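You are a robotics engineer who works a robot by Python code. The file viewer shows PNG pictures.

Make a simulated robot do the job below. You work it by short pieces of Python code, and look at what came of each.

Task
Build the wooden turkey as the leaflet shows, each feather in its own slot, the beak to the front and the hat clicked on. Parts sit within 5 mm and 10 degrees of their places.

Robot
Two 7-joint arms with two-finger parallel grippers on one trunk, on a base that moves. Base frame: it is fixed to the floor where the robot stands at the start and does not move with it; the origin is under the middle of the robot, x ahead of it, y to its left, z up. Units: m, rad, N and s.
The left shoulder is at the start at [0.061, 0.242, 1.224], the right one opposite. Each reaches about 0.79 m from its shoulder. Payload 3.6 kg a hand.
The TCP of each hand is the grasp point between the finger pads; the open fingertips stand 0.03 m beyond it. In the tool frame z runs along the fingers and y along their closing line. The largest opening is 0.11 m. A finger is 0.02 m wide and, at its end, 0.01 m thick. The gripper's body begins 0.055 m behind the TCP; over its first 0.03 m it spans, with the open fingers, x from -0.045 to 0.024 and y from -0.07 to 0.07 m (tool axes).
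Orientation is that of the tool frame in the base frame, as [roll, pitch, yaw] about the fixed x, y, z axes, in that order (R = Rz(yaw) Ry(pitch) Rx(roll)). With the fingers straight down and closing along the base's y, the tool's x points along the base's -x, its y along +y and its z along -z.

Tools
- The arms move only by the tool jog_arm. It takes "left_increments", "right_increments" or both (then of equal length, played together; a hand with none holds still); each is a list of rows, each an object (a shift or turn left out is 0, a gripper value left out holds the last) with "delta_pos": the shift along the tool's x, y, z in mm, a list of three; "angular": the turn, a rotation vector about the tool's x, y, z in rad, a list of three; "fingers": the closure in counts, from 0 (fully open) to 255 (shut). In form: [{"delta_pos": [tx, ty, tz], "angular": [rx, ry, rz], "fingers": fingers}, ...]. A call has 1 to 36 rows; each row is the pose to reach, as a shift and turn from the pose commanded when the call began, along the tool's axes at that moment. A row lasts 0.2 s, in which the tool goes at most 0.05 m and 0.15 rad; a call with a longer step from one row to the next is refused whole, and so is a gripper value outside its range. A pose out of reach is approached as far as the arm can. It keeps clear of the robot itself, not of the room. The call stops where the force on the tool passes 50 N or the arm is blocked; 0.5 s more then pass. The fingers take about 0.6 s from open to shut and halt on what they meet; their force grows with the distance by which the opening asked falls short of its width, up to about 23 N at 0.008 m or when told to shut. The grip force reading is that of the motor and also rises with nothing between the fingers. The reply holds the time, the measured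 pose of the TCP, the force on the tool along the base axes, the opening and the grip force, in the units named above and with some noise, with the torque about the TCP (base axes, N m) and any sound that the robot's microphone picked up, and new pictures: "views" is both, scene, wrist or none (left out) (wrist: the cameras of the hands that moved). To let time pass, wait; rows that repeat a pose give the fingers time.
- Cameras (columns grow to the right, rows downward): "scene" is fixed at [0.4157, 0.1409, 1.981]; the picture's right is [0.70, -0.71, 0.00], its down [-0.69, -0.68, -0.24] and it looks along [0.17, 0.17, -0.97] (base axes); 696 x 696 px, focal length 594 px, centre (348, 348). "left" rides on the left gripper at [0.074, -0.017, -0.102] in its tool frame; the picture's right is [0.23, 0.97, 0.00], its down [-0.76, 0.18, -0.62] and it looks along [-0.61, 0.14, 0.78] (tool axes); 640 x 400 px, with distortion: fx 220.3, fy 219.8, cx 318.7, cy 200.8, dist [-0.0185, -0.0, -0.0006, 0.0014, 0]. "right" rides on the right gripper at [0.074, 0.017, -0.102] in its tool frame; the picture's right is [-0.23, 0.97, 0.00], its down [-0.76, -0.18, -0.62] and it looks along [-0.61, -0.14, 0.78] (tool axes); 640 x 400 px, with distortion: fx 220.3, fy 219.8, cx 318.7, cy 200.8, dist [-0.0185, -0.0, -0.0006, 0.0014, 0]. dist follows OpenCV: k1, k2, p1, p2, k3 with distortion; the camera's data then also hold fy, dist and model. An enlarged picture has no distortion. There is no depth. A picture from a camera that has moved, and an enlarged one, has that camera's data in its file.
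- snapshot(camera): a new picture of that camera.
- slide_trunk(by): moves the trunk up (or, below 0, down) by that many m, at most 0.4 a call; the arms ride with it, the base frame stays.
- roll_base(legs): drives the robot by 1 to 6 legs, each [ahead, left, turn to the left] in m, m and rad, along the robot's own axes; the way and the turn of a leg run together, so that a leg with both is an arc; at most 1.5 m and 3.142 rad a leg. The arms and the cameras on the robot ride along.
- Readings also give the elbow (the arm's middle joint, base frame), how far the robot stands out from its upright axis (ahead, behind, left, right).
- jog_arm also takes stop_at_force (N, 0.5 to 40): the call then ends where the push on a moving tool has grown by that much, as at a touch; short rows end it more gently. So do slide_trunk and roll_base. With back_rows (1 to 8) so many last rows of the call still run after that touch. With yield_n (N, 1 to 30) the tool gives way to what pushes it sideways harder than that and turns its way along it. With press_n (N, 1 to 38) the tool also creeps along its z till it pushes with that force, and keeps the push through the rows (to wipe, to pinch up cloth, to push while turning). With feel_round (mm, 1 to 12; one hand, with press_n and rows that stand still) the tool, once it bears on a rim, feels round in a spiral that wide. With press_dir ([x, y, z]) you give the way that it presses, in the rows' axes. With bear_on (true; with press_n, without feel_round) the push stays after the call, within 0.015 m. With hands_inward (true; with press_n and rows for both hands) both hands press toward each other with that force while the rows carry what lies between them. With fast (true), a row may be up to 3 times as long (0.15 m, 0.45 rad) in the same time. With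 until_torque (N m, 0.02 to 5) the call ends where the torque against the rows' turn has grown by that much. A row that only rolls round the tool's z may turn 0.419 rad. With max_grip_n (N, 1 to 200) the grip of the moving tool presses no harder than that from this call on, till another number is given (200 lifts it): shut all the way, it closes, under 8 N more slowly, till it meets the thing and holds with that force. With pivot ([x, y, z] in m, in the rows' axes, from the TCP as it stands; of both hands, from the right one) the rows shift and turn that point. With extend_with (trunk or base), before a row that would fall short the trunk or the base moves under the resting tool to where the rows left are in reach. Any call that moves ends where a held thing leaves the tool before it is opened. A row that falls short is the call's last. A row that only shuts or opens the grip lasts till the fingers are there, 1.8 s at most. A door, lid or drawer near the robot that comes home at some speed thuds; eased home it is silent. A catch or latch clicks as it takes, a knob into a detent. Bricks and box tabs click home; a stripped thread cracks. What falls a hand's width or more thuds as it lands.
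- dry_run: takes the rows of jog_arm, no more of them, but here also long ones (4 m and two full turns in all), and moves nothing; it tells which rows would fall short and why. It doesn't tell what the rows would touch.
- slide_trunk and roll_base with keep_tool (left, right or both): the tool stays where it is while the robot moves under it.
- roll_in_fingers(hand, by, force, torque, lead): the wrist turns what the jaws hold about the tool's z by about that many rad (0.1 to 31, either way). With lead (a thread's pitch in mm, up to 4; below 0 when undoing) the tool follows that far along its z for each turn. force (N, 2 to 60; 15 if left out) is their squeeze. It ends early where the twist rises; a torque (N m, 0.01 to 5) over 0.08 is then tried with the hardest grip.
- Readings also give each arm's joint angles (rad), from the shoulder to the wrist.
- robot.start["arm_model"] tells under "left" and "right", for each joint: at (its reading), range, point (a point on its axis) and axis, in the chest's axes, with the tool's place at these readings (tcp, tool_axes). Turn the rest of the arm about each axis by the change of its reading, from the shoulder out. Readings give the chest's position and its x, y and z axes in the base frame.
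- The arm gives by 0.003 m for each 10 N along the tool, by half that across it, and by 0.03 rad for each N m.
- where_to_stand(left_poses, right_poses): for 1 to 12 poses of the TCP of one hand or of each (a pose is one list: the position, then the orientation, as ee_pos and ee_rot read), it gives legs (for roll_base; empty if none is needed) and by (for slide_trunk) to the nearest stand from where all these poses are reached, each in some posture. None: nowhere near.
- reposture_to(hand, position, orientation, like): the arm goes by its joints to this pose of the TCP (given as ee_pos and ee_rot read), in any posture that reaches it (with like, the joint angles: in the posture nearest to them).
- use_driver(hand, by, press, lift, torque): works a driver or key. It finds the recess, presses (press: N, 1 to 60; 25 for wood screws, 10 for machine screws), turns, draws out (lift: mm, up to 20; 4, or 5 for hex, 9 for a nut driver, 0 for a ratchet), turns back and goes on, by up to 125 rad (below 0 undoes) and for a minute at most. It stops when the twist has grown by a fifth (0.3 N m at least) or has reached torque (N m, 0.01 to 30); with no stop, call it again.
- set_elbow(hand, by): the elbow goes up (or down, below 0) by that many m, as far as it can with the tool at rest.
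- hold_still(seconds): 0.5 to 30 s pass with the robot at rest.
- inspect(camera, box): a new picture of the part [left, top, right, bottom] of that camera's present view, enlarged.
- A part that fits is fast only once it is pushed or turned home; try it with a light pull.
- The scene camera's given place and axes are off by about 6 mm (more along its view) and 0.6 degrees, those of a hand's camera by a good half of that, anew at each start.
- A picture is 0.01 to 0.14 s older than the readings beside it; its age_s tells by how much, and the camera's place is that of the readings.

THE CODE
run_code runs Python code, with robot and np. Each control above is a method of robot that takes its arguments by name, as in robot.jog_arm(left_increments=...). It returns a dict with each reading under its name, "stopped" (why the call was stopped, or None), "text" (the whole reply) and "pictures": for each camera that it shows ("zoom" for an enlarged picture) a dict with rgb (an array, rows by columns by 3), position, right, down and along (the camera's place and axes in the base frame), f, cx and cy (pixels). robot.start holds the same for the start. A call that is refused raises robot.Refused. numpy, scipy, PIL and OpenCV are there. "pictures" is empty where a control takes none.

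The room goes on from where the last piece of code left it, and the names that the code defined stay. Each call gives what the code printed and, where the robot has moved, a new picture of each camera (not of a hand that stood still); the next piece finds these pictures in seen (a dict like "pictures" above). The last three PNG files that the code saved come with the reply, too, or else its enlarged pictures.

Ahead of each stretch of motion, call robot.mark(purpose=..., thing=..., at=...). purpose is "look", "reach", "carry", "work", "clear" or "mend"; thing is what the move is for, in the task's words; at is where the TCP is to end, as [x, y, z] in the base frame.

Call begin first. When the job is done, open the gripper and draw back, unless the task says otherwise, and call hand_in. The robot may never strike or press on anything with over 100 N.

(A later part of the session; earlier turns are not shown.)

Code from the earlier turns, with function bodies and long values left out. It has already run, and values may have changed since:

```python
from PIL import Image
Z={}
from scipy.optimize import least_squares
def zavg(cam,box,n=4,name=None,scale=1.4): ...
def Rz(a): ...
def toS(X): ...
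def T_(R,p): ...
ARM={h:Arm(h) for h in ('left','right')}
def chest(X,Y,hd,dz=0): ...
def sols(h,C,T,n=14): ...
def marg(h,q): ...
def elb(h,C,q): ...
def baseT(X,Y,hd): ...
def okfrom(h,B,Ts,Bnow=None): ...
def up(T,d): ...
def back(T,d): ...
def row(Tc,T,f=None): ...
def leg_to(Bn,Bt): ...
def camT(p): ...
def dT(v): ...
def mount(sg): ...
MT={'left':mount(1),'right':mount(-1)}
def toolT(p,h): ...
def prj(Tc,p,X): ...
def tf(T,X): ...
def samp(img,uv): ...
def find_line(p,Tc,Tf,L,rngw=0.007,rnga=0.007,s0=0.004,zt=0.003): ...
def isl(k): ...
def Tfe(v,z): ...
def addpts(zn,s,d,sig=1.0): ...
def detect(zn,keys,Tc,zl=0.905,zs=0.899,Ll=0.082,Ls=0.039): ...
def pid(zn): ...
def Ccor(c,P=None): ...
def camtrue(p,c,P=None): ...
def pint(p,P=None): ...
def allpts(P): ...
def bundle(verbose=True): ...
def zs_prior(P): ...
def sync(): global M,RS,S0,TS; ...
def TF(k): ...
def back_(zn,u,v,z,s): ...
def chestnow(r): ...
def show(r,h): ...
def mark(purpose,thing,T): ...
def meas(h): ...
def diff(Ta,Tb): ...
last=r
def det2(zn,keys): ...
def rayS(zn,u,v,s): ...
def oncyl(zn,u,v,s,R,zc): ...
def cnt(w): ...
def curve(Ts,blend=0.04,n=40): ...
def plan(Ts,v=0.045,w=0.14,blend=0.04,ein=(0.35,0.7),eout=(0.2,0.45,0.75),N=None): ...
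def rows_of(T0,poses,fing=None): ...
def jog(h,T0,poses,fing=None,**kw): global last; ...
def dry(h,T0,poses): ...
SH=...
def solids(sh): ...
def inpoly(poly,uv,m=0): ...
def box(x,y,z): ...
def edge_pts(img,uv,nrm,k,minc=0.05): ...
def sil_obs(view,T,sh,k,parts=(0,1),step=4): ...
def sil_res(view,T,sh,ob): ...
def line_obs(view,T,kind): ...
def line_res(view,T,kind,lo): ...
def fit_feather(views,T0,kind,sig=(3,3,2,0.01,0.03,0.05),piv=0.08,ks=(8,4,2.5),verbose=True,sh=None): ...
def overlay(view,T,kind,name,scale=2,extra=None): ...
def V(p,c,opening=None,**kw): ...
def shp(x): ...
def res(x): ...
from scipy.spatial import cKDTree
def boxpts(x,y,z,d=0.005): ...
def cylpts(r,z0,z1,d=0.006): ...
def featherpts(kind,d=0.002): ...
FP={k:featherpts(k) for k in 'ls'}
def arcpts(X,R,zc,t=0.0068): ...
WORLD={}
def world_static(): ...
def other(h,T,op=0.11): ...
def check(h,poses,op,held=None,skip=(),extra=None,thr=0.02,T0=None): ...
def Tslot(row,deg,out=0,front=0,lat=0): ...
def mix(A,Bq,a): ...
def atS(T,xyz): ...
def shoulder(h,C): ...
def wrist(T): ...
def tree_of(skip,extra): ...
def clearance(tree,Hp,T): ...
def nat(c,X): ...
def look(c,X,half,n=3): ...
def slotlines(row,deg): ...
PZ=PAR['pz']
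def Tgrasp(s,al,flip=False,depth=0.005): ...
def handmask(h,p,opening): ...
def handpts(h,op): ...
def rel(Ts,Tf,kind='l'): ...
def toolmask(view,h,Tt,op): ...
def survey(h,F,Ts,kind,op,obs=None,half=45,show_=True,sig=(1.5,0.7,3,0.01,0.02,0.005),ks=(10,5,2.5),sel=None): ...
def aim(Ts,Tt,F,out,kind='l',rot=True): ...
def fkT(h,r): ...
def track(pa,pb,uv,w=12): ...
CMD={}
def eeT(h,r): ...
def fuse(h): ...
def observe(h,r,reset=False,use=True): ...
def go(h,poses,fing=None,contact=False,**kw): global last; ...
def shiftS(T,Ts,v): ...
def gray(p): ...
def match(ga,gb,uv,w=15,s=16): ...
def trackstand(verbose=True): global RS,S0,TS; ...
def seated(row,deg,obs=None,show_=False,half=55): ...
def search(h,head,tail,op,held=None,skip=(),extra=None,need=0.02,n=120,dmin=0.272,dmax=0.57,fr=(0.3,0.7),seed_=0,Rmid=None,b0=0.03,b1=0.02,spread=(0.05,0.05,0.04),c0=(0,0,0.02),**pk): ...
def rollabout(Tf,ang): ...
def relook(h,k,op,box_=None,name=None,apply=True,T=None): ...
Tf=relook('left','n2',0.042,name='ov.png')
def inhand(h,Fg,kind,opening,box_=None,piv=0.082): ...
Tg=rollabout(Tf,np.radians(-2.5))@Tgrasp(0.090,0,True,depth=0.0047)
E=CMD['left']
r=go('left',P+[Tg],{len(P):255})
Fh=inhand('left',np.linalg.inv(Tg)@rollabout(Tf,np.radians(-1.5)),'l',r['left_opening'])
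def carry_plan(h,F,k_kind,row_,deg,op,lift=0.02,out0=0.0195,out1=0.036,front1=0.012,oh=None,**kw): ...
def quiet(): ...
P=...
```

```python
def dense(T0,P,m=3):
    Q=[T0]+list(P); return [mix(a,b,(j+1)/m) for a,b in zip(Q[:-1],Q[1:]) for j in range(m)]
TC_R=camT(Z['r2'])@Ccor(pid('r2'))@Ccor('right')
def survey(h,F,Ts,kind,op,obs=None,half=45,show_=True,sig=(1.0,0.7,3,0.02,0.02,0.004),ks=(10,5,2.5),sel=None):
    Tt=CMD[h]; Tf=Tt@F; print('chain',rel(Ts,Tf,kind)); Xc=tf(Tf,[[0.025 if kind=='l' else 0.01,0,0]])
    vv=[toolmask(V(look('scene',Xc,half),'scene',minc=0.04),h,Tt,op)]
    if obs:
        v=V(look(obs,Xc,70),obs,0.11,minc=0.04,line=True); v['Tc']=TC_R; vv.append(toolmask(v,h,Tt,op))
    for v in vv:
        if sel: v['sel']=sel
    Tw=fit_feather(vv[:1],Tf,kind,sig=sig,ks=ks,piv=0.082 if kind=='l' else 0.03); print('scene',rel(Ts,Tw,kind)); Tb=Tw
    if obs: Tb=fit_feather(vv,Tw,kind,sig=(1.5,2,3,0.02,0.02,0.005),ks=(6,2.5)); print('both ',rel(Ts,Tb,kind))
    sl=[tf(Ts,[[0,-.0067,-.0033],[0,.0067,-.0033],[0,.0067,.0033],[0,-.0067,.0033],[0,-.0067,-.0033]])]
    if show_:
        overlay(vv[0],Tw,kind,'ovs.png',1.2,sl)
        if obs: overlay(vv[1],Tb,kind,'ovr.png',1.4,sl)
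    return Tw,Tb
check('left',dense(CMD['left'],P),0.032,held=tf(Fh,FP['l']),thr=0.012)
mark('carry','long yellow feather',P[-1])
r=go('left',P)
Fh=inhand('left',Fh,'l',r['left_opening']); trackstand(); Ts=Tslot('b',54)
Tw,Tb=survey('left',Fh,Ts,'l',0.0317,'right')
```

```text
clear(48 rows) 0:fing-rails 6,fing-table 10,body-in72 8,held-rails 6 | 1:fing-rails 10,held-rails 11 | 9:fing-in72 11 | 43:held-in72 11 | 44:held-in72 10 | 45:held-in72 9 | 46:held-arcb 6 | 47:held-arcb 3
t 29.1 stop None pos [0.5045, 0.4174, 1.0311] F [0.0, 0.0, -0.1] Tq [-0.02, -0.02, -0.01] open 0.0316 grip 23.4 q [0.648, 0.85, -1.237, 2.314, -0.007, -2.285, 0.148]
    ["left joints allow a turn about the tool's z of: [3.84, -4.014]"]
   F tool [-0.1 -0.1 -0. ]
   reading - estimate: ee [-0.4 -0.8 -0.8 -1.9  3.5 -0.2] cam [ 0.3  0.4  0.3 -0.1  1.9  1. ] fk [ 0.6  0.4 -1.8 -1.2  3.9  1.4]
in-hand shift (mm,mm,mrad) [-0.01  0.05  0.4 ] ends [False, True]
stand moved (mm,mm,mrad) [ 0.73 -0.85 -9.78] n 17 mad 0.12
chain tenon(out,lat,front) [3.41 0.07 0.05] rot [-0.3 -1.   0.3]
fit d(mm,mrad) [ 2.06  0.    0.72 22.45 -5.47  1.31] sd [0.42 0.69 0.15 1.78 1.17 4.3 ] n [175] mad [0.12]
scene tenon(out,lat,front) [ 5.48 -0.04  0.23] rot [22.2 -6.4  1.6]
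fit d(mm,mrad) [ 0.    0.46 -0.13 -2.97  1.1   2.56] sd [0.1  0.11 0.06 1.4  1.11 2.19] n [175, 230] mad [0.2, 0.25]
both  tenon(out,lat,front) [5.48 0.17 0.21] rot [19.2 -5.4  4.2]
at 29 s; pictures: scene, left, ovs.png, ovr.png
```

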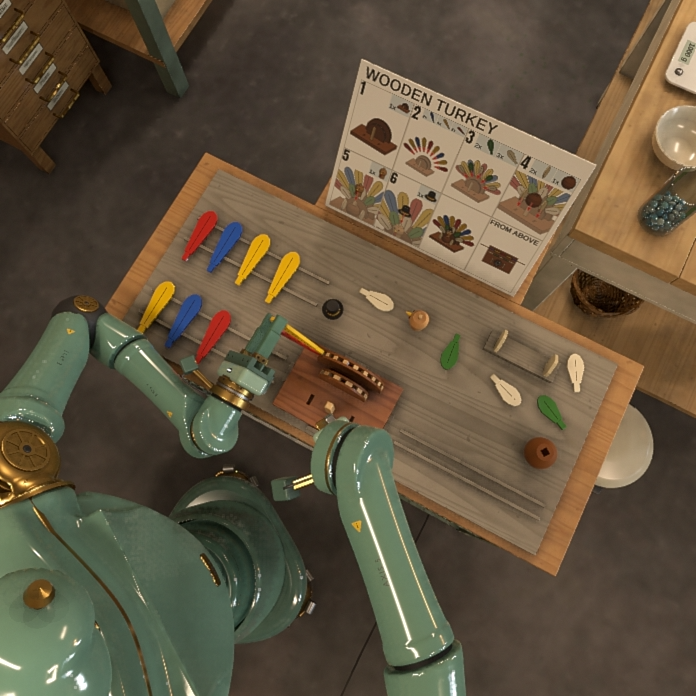

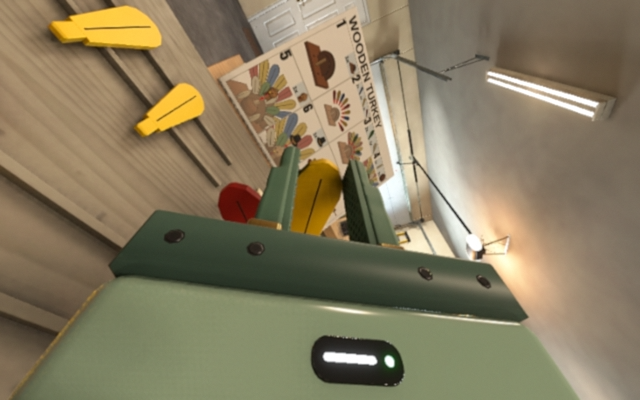

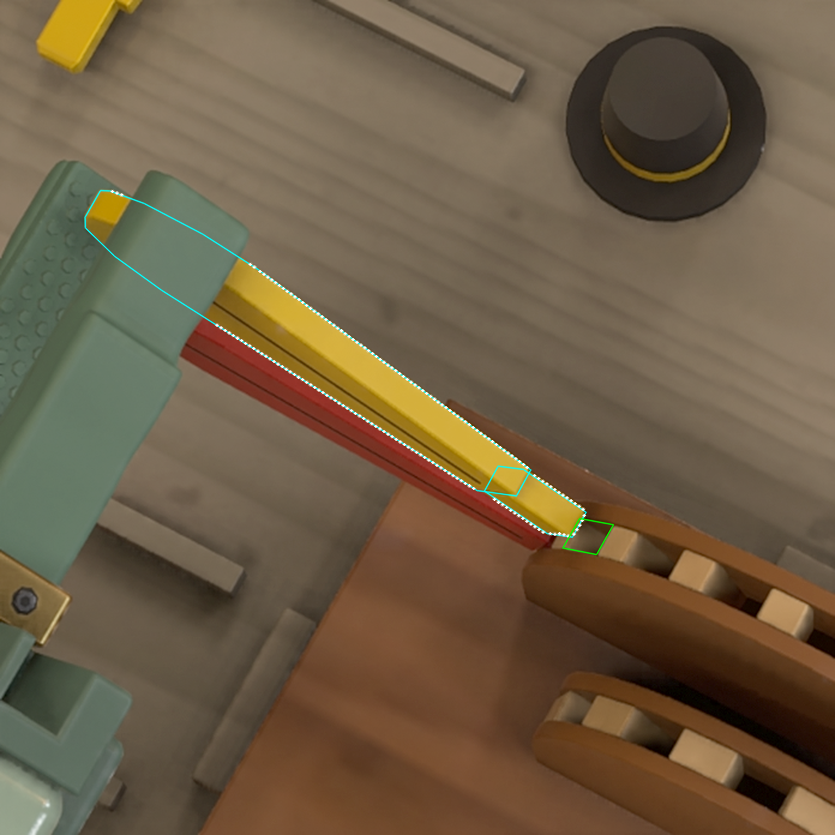

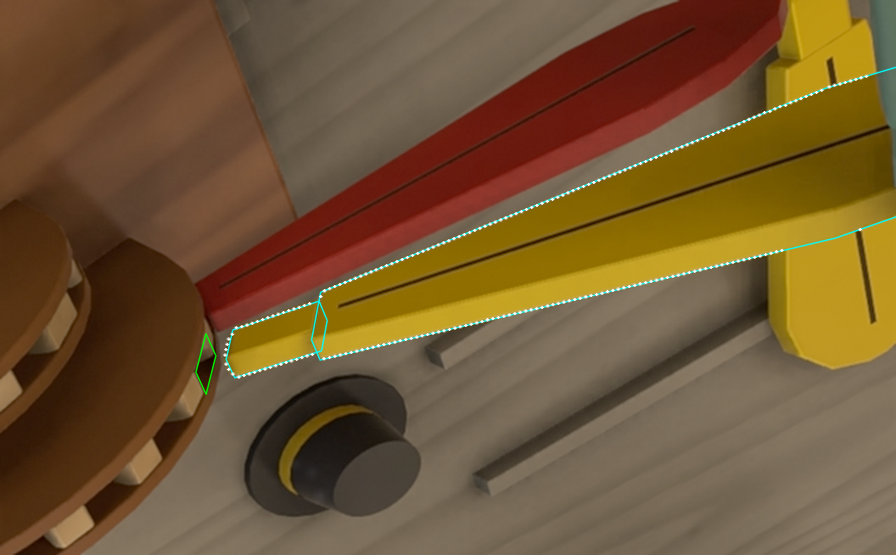

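```python
def insert(h,Tw,Ts,kind,thing,over=1.6,stop=7,fixrot=True,bias=(0,0)):
    """Tw: measured pose of the held feather. Aligns in the first rows, then pushes along the slot."""
    E=CMD[h]; F=np.linalg.inv(E)@Tw; tl=SH[kind]['tl']; gap=tf(np.linalg.inv(Ts)@Tw,[-tl,0,0])[0][0]*1000
    def at(out): return Ts@T_(np.eye(3),[tl+out/1000,bias[0]/1000,bias[1]/1000])@np.linalg.inv(F)
    end=-tl*1000-0.5-over
    outs=[max(gap-2,min(gap,1.8)),0.3,-2.5,-6.5,-11,-15,end+1.5,end]
    P=[at(o) for o in outs]; mark('work',thing,P[-1])
    r=go(h,P,contact=True,stop_at_force=stop)
    d=tf(np.linalg.inv(Ts)@mix(eeT(h,r),meas(h),0.5)@F,[0,0,0])[0]*1000; print('   shoulder from rim (reading)',d.round(1))
    return r,F,d
def release(h,thing,op,d=0.018):
    E=CMD[h].copy(); Tb_=back(E,d); mark('clear',thing,Tb_)
    return go(h,[E,mix(E,Tb_,0.45),Tb_],{0:cnt(op)})
r,Fm,d=insert('left',Tb,Ts,'l','long yellow feather')
if d[0]<1.5:
    release('left','long yellow feather',0.0445); trackstand()
    def seated(row,deg,obs=None,show_=False,half=55,h='left',sag=True):
        kind='l' if row=='b' else 's'; Ts=Tslot(row,deg); Xc=tf(Ts,[[0.05 if kind=='l' else 0.03,0,0]])
        T0=Ts@T_(np.eye(3),[-.008,0,0])@T_(Rz(0.06*np.sign(deg) if sag else 0),[0,0,0])@T_(np.eye(3),[.008,0,0])
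        vv=[toolmask(V(look('scene',Xc,half),'scene',minc=0.04,sel=lambda X:X[:,0]>0.004,parts=(0,)),h,CMD[h],last[h+'_opening'])]
        if obs:
            v=V(look(obs,Xc,90),obs,0.11,minc=0.04,sel=lambda X:X[:,0]>0.004,parts=(0,),line=True); v['Tc']=TC_R; vv.append(toolmask(v,h,CMD[h],last[h+'_opening']))
        T=fit_feather(vv,T0,kind,sig=(1,0.3,0.3,0.03,0.04,0.05),piv=-0.008,ks=(12,6,2.5)); print(row,deg,rel(Ts,T,kind))
        if show_:
            for i,v in enumerate(vv): overlay(v,T,kind,'seat%d.png'%i,1.2)
        return T
    Tin=seated('b',54,'right',True); WORLD['in54']=tf(Tin,FP['l'])
```

```text
t 31.1 stop None pos [0.5099, 0.401, 1.019] F [-1.1, 4.0, 2.1] Tq [0.0, -0.02, 0.02] open 0.0316 grip 22.3 q [0.667, 0.794, -1.272, 2.239, -0.052, -2.253, 0.148]
    ["left joints allow a turn about the tool's z of: [3.84, -4.014]"]
   F tool [ 4.6 -0.7  0. ]
   reading - estimate: ee [ 2.1 -0.6 -1.2 -1.2  4.3 -3.3] cam [ 1.8 -1.3  1.8  0.1  2.9 -0.8] fk [ 2.8 -0.3 -0.5 -1.5  4.1 -4.6]
   shoulder from rim (reading) [-0.1  0.7 -0.7]
t 33.0 stop None pos [0.4945, 0.3934, 1.0164] F [0.0, -0.5, 1.3] Tq [0.01, 0.02, 0.01] open 0.0447 grip 0.2 q [0.621, 0.766, -1.274, 2.271, -0.077, -2.307, 0.145]
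    ["left joints allow a turn about the tool's z of: [3.84, -4.014]"]
   F tool [ 0.4  1.3 -0.1]
   reading - estimate: ee [-1.8 -0.3 -0.  -1.1  3.5 -2.9] cam [ 0.5 -0.1 -0.3  0.8  2.9 -2.7] fk [ 0.2  0.5 -2.8 -0.9  1.8 -3.1]
stand moved (mm,mm,mrad) [  0.75  -0.85 -10.19] n 16 mad 0.08
fit d(mm,mrad) [  0.1    0.32  -0.01   1.99 -46.74  13.28] sd [0.1  0.22 0.08 1.86 1.21 3.36] n [141, 128] mad [0.11, 0.1]
b 54 tenon(out,lat,front) [-15.96  -0.27  -0.38] rot [  3.4 -46.7  73.3]
at 33 s; pictures: scene, left, seat0.png, seat1.png
```

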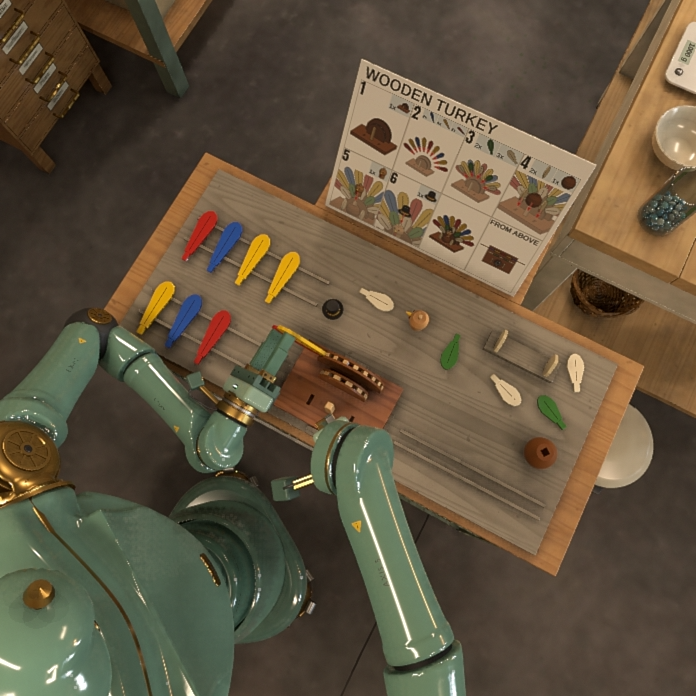

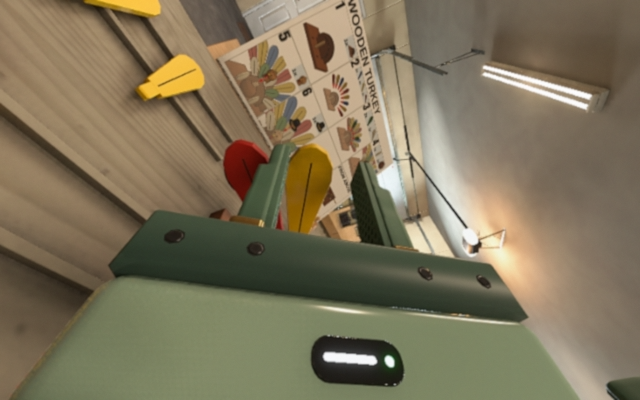

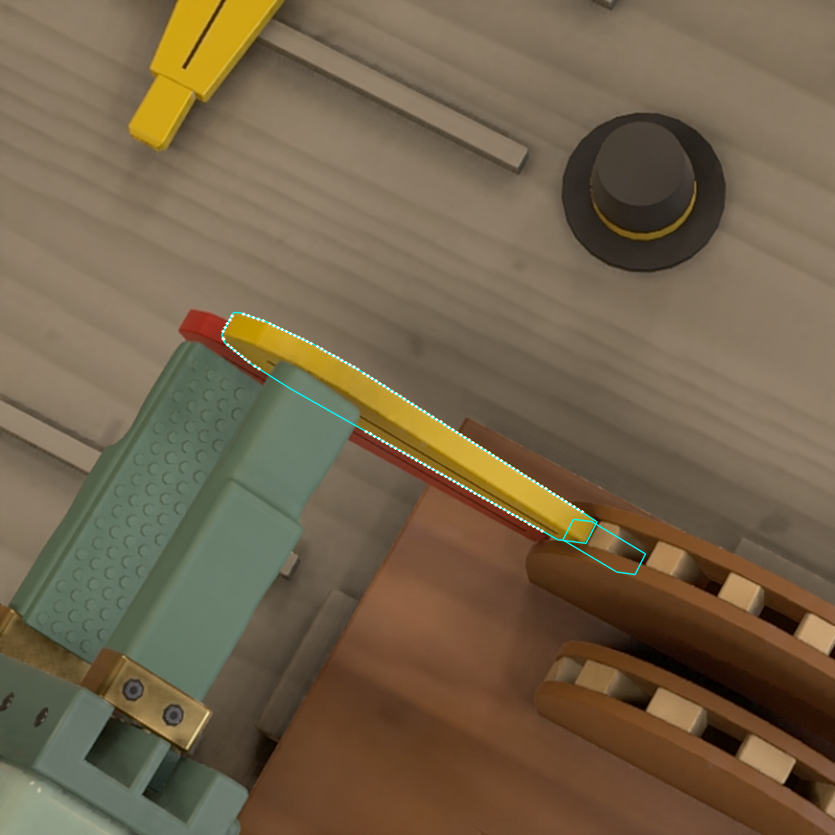

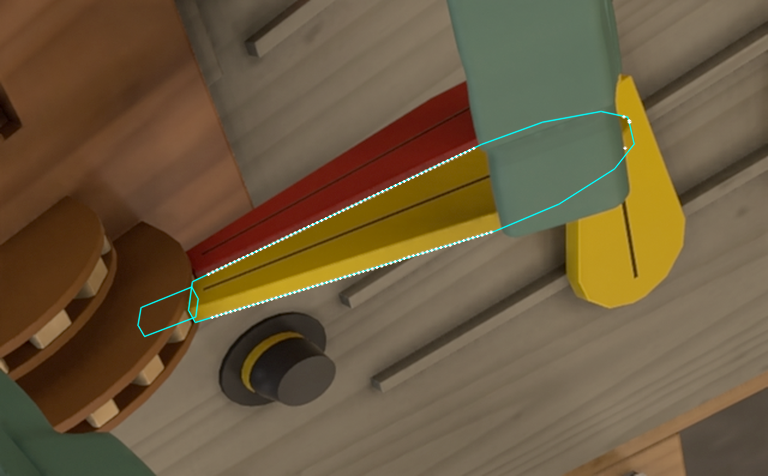

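```python
Ts=Tslot('b',54); E=CMD['left'].copy()
tip=tf(np.linalg.inv(Ts)@E,[0,-0.0275,PZ])[0]*1000; print('lower fingertip in slot frame',tip)
dl=12-tip[1]; dn=3.2-tip[2]
P=[shiftS(E,Ts,[0,dl*0.55,0]),shiftS(E,Ts,[0,dl,dn*0.35]),shiftS(E,Ts,[0,dl,dn*0.8]),shiftS(E,Ts,[0,dl,dn]),shiftS(E,Ts,[0,dl,dn]),shiftS(E,Ts,[2,dl,dn*0.3]),shiftS(E,Ts,[6,dl*0.8,3])]
check('left',P,0.0445,thr=0.01)
mark('mend','long yellow feather',P[-1])
r=go('left',P)
Tin=seated('b',54,'right',True); WORLD['in54']=tf(Tin,FP['l'])
```

```text
lower fingertip in slot frame [86.966  28.1112 11.7493]
clear(7 rows) 0:fing-in54 4 | 1:fing-in54 1 | 2:fing-in54 0 | 3:fing-in54 0 | 4:fing-in54 0 | 5:fing-in54 1 | 6:fing-in54 7
t 34.8 stop None pos [0.4904, 0.3921, 1.0319] F [-0.4, 0.3, -0.5] Tq [-0.01, 0.01, -0.02] open 0.0447 grip 0.0 q [0.623, 0.754, -1.246, 2.306, -0.063, -2.323, 0.101]
    ["left joints allow a turn about the tool's z of: [3.665, -4.014]"]
   F tool [ 0.  -0.6 -0.3]
   reading - estimate: ee [ 1.2 -0.4 -1.3 -1.   3.1 -2.4] cam [-0.1 -1.3  0.2  0.8  0.9 -1.6] fk [ 0.4  0.4 -2.2 -1.6  1.6 -1.6]
fit d(mm,mrad) [ 0.22  0.34  0.01  7.19 28.14  4.92] sd [0.14 0.23 0.09 2.02 1.44 3.77] n [165, 134] mad [0.13, 0.15]
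b 54 tenon(out,lat,front) [-15.85  -0.17   0.23] rot [ 6.3 28.3 64.9]
at 35 s; pictures: scene, left, seat0.png, seat1.png
```

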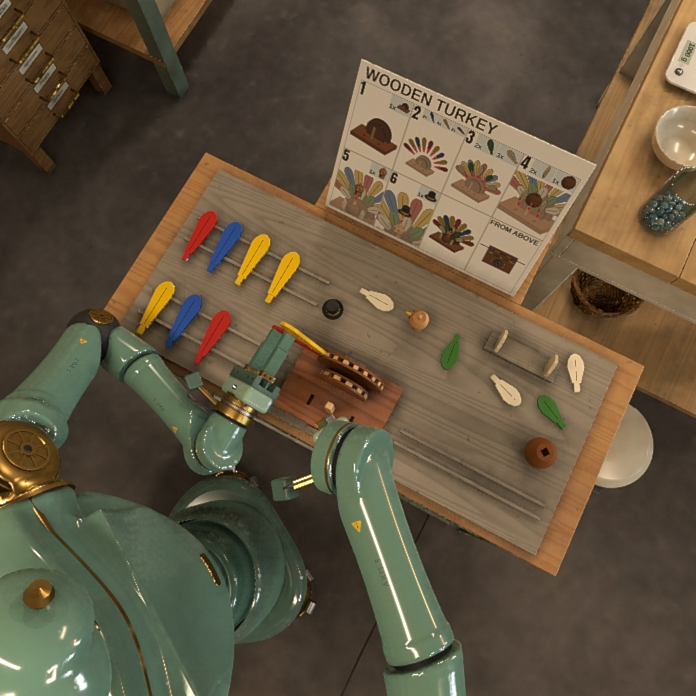

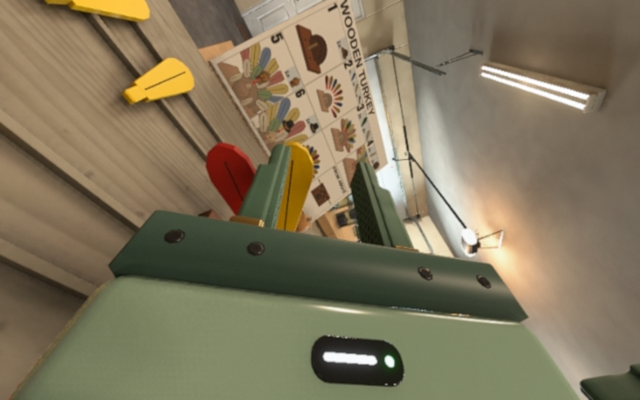

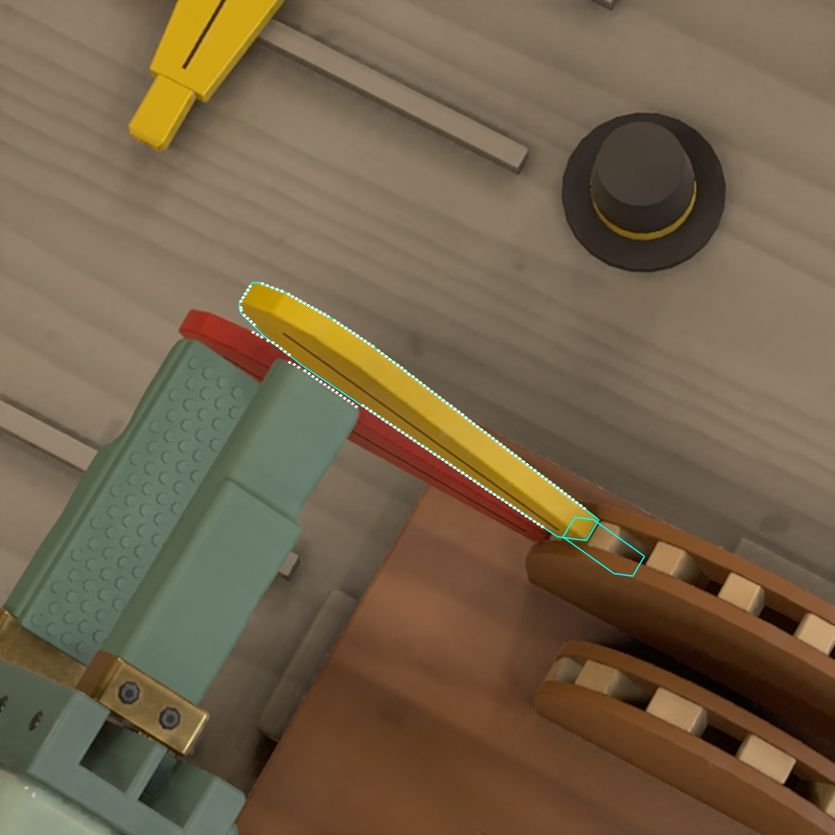

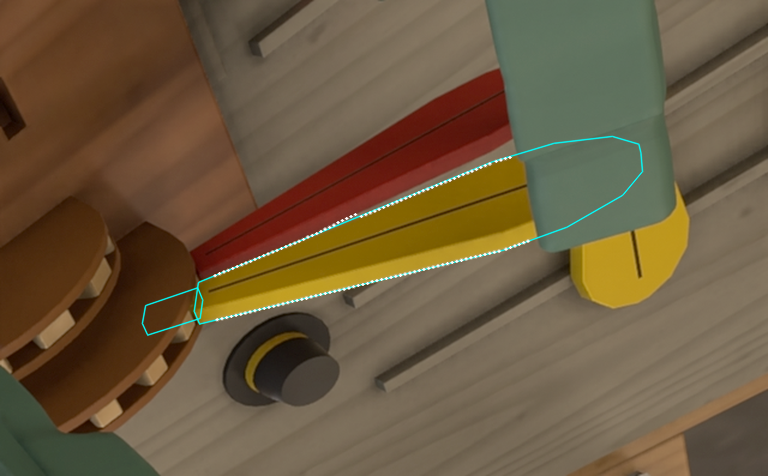

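```python
GF=Tgrasp(0.0895,0,True,depth=0.0045)
def minclear(h,poses,op,held=None,skip=(),extra=None):
    pts=np.concatenate([WORLD[k] for k in WORLD if k not in skip]+([extra] if extra is not None else [])); tree=cKDTree(pts)
    Hp=np.concatenate(list(handpts(h,op).values())+([held] if held is not None else []))
    return np.array([min(0.03,tree.query(tf(T,Hp),distance_upper_bound=0.03)[0].min()) for T in poses])
def reach_plan(h,k,Tg,op,hov=0.03,**kw):
    E=CMD[h]; oh='right' if h=='left' else 'left'; ex=other(oh,CMD[oh])
    kw.setdefault('dmin',0.254); kw.setdefault('need',0.016)
    P=search(h,[E],[back(Tg,hov),Tg],op,extra=ex,b1=0.02,**kw)
    check(h,dense(E,P,2),op,skip=[k],extra=ex,thr=0.011); ok=dry(h,E,P); print(np.round([toS(T[:3,3]) for T in P[::2]],3).tolist())
    return P,ok
def grasp_long(k,P,thing,op=0.043):
    mark('reach',thing,P[-1]); r=go('left',P,{0:cnt(op)})
    Tf=relook('left',k,op,box_=[225,135,415,255]); Tg=Tf@GF; d=diff(CMD['left'],Tg); print('to grasp',d)
    if np.abs(d[:3]).max()>4: print('large offset'); return None
    if np.abs(d[:3]).max()>0.9: r=go('left',[Tg,Tg],{1:255})
    else: r=go('left',[CMD['left'].copy()],{0:255})
    del WORLD[k]
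    return inhand('left',np.linalg.inv(CMD['left'])@Tf,'l',r['left_opening'])
P,ok=reach_plan('left','n4',TF('n4')@GF,0.044,c0=(0.04,0,0.02)); quiet()
```

```text
search cost 0.311 [0.082 0.084 0.02  0.409] L 0.278 wrist 0.255..0.372 cl 0.014
clear(32 rows) 1:fing-in54 9 | 29:fing-rails 10 | 30:fing-rails 8,fing-table 10 | 31:fing-rails 7,fing-table 5
dry 16 every row is in reach
[[0.012, 0.134, 0.119], [0.043, 0.195, 0.113], [0.073, 0.259, 0.105], [0.083, 0.297, 0.094], [0.077, 0.317, 0.081], [0.061, 0.324, 0.066], [0.044, 0.33, 0.051], [0.036, 0.332, 0.023]]
at 35 s; pictures: scene, _.png
```

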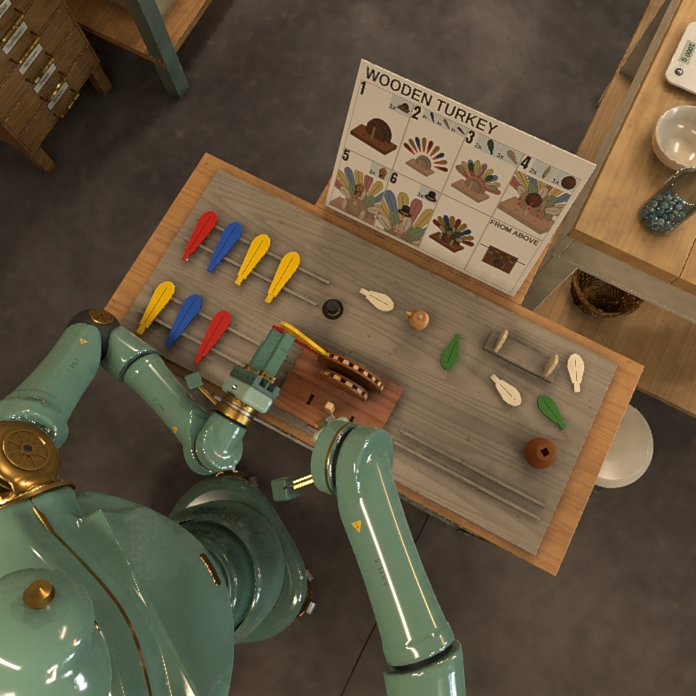

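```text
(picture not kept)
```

```python
Fh=grasp_long('n4',P,'long blue feather'); trackstand()
def carry_plan(h,F,k_kind,row_,deg,op,lift=0.02,out0=0.0195,out1=0.033,front1=0.004,**kw):
    E=CMD[h]; Fi=np.linalg.inv(F); Tpre=Tslot(row_,deg,out0)@Fi; W1=Tslot(row_,deg,out1,front1)@Fi
    oh='right' if h=='left' else 'left'; ex=other(oh,CMD[oh]); held=tf(F,FP[k_kind])
    kw.setdefault('dmin',0.254); kw.setdefault('need',0.018); kw.setdefault('fr',(0.3,0.8)); kw.setdefault('n',160)
    P=search(h,[E,up(E,lift)],[W1,Tpre],op,held=held,extra=ex,**kw)
    check(h,dense(E,P,2),op,held=held,extra=ex,thr=0.013); ok=dry(h,E,P); print(np.round([toS(T[:3,3]) for T in P[::2]],3).tolist()); return P,ok
P,ok=carry_plan('left',Fh,'l','b',36,0.032,c0=(0.05,0,0.05)); quiet()
```

```text
t 38.6 stop None pos [0.4607, 0.6007, 0.9249] F [-0.5, -0.2, 0.3] Tq [-0.01, 0.0, 0.03] open 0.0428 grip 0.0 q [0.695, 1.484, -0.894, 1.979, 1.84, -1.569, -1.672]
    ["left joints allow a turn about the tool's z of: [1.222, -4.538]"]
   F tool [-0.5  0.  -0.3]
   reading - estimate: ee [-0.6  0.8  0.1 -1.6  0.2 -2. ] cam [ 1.3 -1.2 -1.1  1.1 -0.9 -2.4] fk [-1.4 -2.   0.6 -0.4 -1.2 -2.9]
fit d(mm,mrad) [-0.89 -0.58  0.36 -0.39 -0.3  -0.26] sd [0.11 0.04 0.18 2.06 2.01 1.04] n [138] mad [0.26]
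to grasp [-0.9  0.5 -0.3 -0.4  0.5  0.3]
t 39.2 stop None pos [0.4606, 0.6003, 0.925] F [-0.4, 0.0, 0.8] Tq [0.01, 0.0, 0.01] open 0.0315 grip 22.8 q [0.696, 1.482, -0.892, 1.979, 1.84, -1.573, -1.67]
    ["left joints allow a turn about the tool's z of: [1.222, -4.538]"]
   F tool [-0.4 -0.1 -0.8]
   reading - estimate: ee [-0.7  1.2 -0.  -1.4 -1.5 -1.8] cam [ 1.1 -0.7 -1.2  0.6 -1.6 -2.2] fk [-0.9 -1.5  0.  -0.8  0.6 -1.8]
in-hand shift (mm,mm,mrad) [-0.26  0.39  9.12] ends [False, True]
stand moved (mm,mm,mrad) [ 0.72 -0.86 -9.62] n 16 mad 0.1
search cost 0.311 [-0.001 -0.121  0.105  0.474] L 0.298 wrist 0.255..0.374 cl 0.016
clear(32 rows) 0:fing-rails 9,fing-table 13,held-rails 8 | 28:held-in54 12 | 29:held-arcb 12 | 30:held-arcb 8 | 31:held-arcb 4
dry 16 every row is in reach
[[0.036, 0.331, 0.029], [0.034, 0.276, 0.076], [0.032, 0.207, 0.128], [0.029, 0.147, 0.171], [0.027, 0.114, 0.19], [0.025, 0.106, 0.189], [0.023, 0.109, 0.178], [0.024, 0.108, 0.167]]
at 39 s; pictures: scene, left, _.png
```

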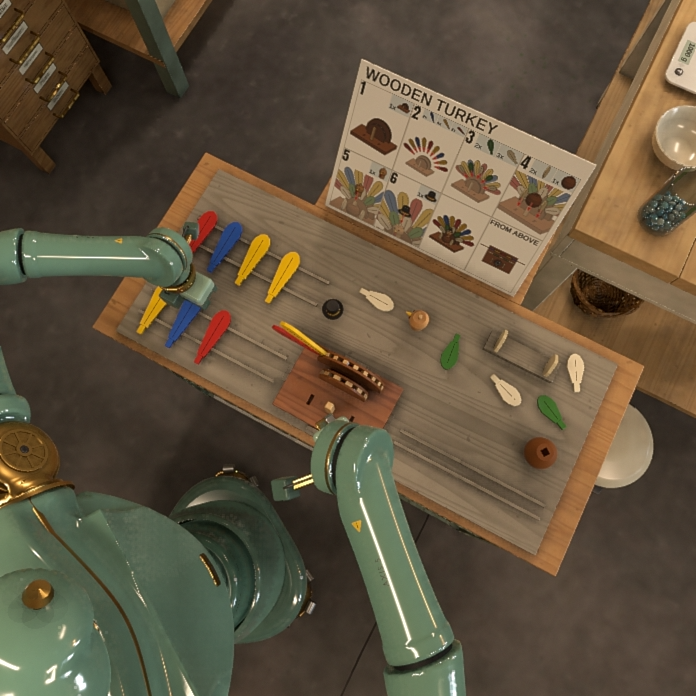

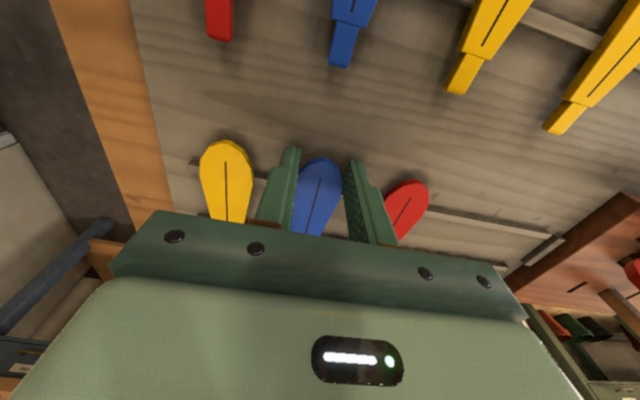

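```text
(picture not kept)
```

```python
mark('carry','long blue feather',P[-1])
r=go('left',P)
Fh=inhand('left',Fh,'l',r['left_opening']); trackstand(); Ts=Tslot('b',36)
Tw,Tb=survey('left',Fh,Ts,'l',0.0317,'right')
```

```text
t 42.7 stop None pos [0.5169, 0.379, 1.0707] F [0.2, 0.7, -0.4] Tq [-0.02, -0.04, -0.02] open 0.0313 grip 23.0 q [0.99, 0.747, -1.438, 2.311, 0.494, -2.688, 0.108]
    ["left joints allow a turn about the tool's z of: [3.316, -4.363]"]
   F tool [ 0.  -0.7  0.4]
   reading - estimate: ee [-0.5 -0.  -0.1 -2.   1.3 -2.8] cam [ 0.7  0.6  1.4 -1.   1.5 -1.7] fk [ 0.1  1.1 -0.5 -0.1  2.6 -2.2]
in-hand shift (mm,mm,mrad) [-0.12  0.04 -0.04] ends [False, True]
stand moved (mm,mm,mrad) [  0.74  -0.86 -10.03] n 14 mad 0.08
chain tenon(out,lat,front) [ 3.38  0.02 -0.09] rot [ 0.2 -1.1  0.3]
fit d(mm,mrad) [ 1.    0.16 -1.54  3.25 -1.5   1.  ] sd [0.67 0.7  0.19 2.21 0.76 2.39] n [140] mad [0.09]
scene tenon(out,lat,front) [ 4.38  0.08 -1.77] rot [ 3.5 -2.6  1.3]
fit d(mm,mrad) [ 0.25 -0.89  0.2  -3.29  1.47  4.35] sd [0.15 0.09 0.06 1.96 0.96 1.72] n [141, 188] mad [0.23, 0.22]
both  tenon(out,lat,front) [ 4.64 -1.23 -1.43] rot [ 0.2 -1.1  5.6]
at 43 s; pictures: scene, left, ovs.png, ovr.png
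```

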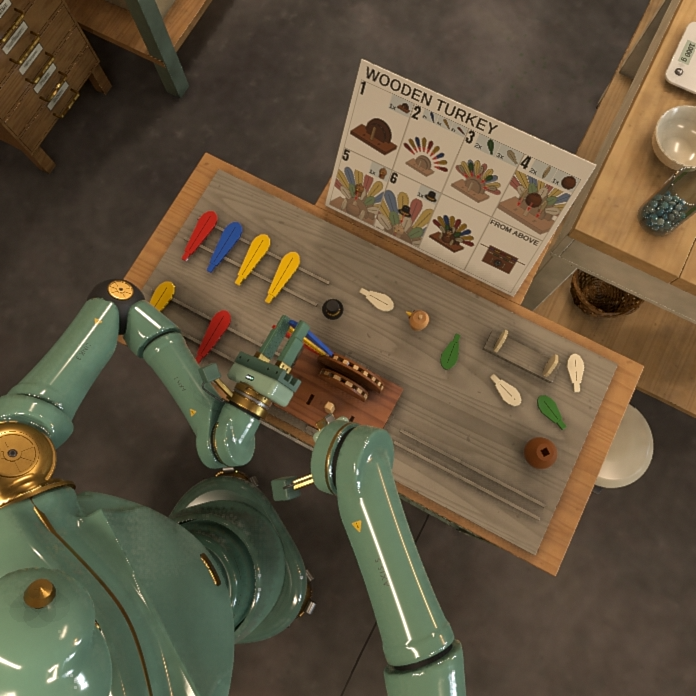

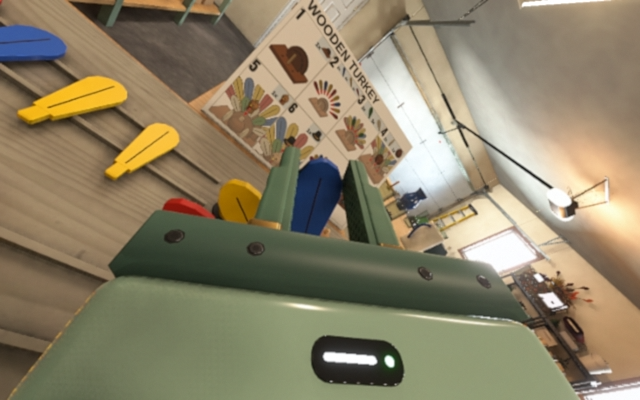

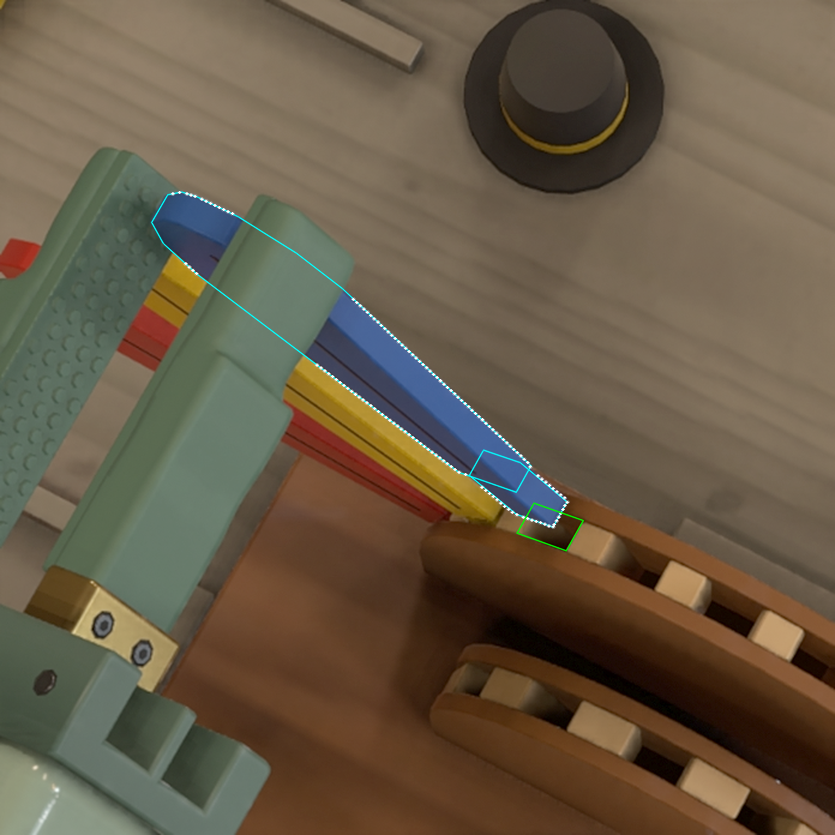

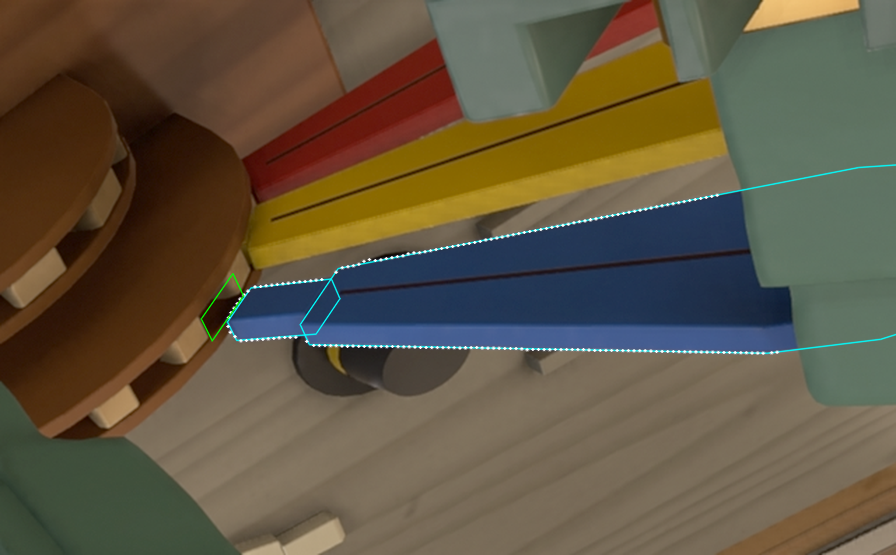

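```python
def sagged(row,deg,a=0.07): return Tslot(row,deg)@T_(np.eye(3),[-.008,0,0])@T_(Rz(a*np.sign(deg)),[0,0,0])@T_(np.eye(3),[.008,0,0])
def release(h,thing,op,Ts,out=7,front=18,lat=0):
    E=CMD[h].copy(); P=[shiftS(E,Ts,[1.2,lat,0]),shiftS(E,Ts,[out*0.6,lat,front*0.35]),shiftS(E,Ts,[out,lat,front])]; mark('clear',thing,P[-1])
    return go(h,[E]+P,{0:cnt(op)})
r,Fm,d=insert('left',mix(Tw,Tb,0.6),Ts,'l','long blue feather')
WORLD['in36']=tf(sagged('b',36),FP['l'])
for op in(0.046,0.0475,0.049): check('left',[shiftS(CMD['left'],Ts,[1.6,0,0])],op,thr=0.01,skip=['in36']); check('left',[shiftS(CMD['left'],Ts,[1.6,0,0])],op,thr=0.01,skip=['in54'])
if d[0]<1.8:
    release('left','long blue feather',0.048,Ts); trackstand()
    Tin=seated('b',36,'right',True); WORLD['in36']=tf(Tin,FP['l'])
```

```text
t 44.6 stop None pos [0.5176, 0.3663, 1.0537] F [-1.8, 2.4, 3.3] Tq [-0.02, -0.03, 0.01] open 0.0313 grip 22.8 q [0.915, 0.696, -1.401, 2.248, 0.349, -2.585, 0.005]
    ["left joints allow a turn about the tool's z of: [3.316, -4.363]"]
   F tool [ 4.3 -0.4 -1. ]
   reading - estimate: ee [ 1.1  0.3 -1.7 -0.5  0.1 -1.6] cam [ 2.   0.5  0.4  1.1 -0.7 -2.2] fk [ 2.3  0.6 -1.  -1.5  0.2 -1.9]
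   shoulder from rim (reading) [-0.6 -0.6  0.7]
clear(1 rows) 0:fing-in54 3
clear(1 rows) 0:fing-in36 1
clear(1 rows) 0:fing-in54 2
clear(1 rows) 0:fing-in36 2
clear(1 rows) 0:fing-in54 2
clear(1 rows) 0:fing-in36 3
t 46.1 stop None pos [0.5004, 0.3649, 1.0573] F [-0.5, -0.3, -0.4] Tq [0.0, 0.0, 0.02] open 0.0475 grip 0.0 q [0.834, 0.672, -1.344, 2.304, 0.304, -2.625, -0.049]
    ["left joints allow a turn about the tool's z of: [3.142, -4.363]"]
   F tool [-0.4 -0.1 -0.6]
   reading - estimate: ee [-0.9 -0.5 -0.7  2.8 -2.5  1.7] cam [-0.9  1.   1.1 -0.2 -4.2  0.4] fk [-0.2  0.2 -0.8 -0.9 -3.9  0.1]
stand moved (mm,mm,mrad) [ 0.71 -0.89 -9.31] n 14 mad 0.12
fit d(mm,mrad) [-0.17  0.14  0.07 -3.01 -1.21  7.54] sd [0.08 0.18 0.08 2.05 1.2  2.87] n [122, 112] mad [0.11, 0.18]
b 36 tenon(out,lat,front) [-16.23  -0.41   0.06] rot [-3.  -1.3 67.5]
at 46 s; pictures: scene, left, seat0.png, seat1.png
```

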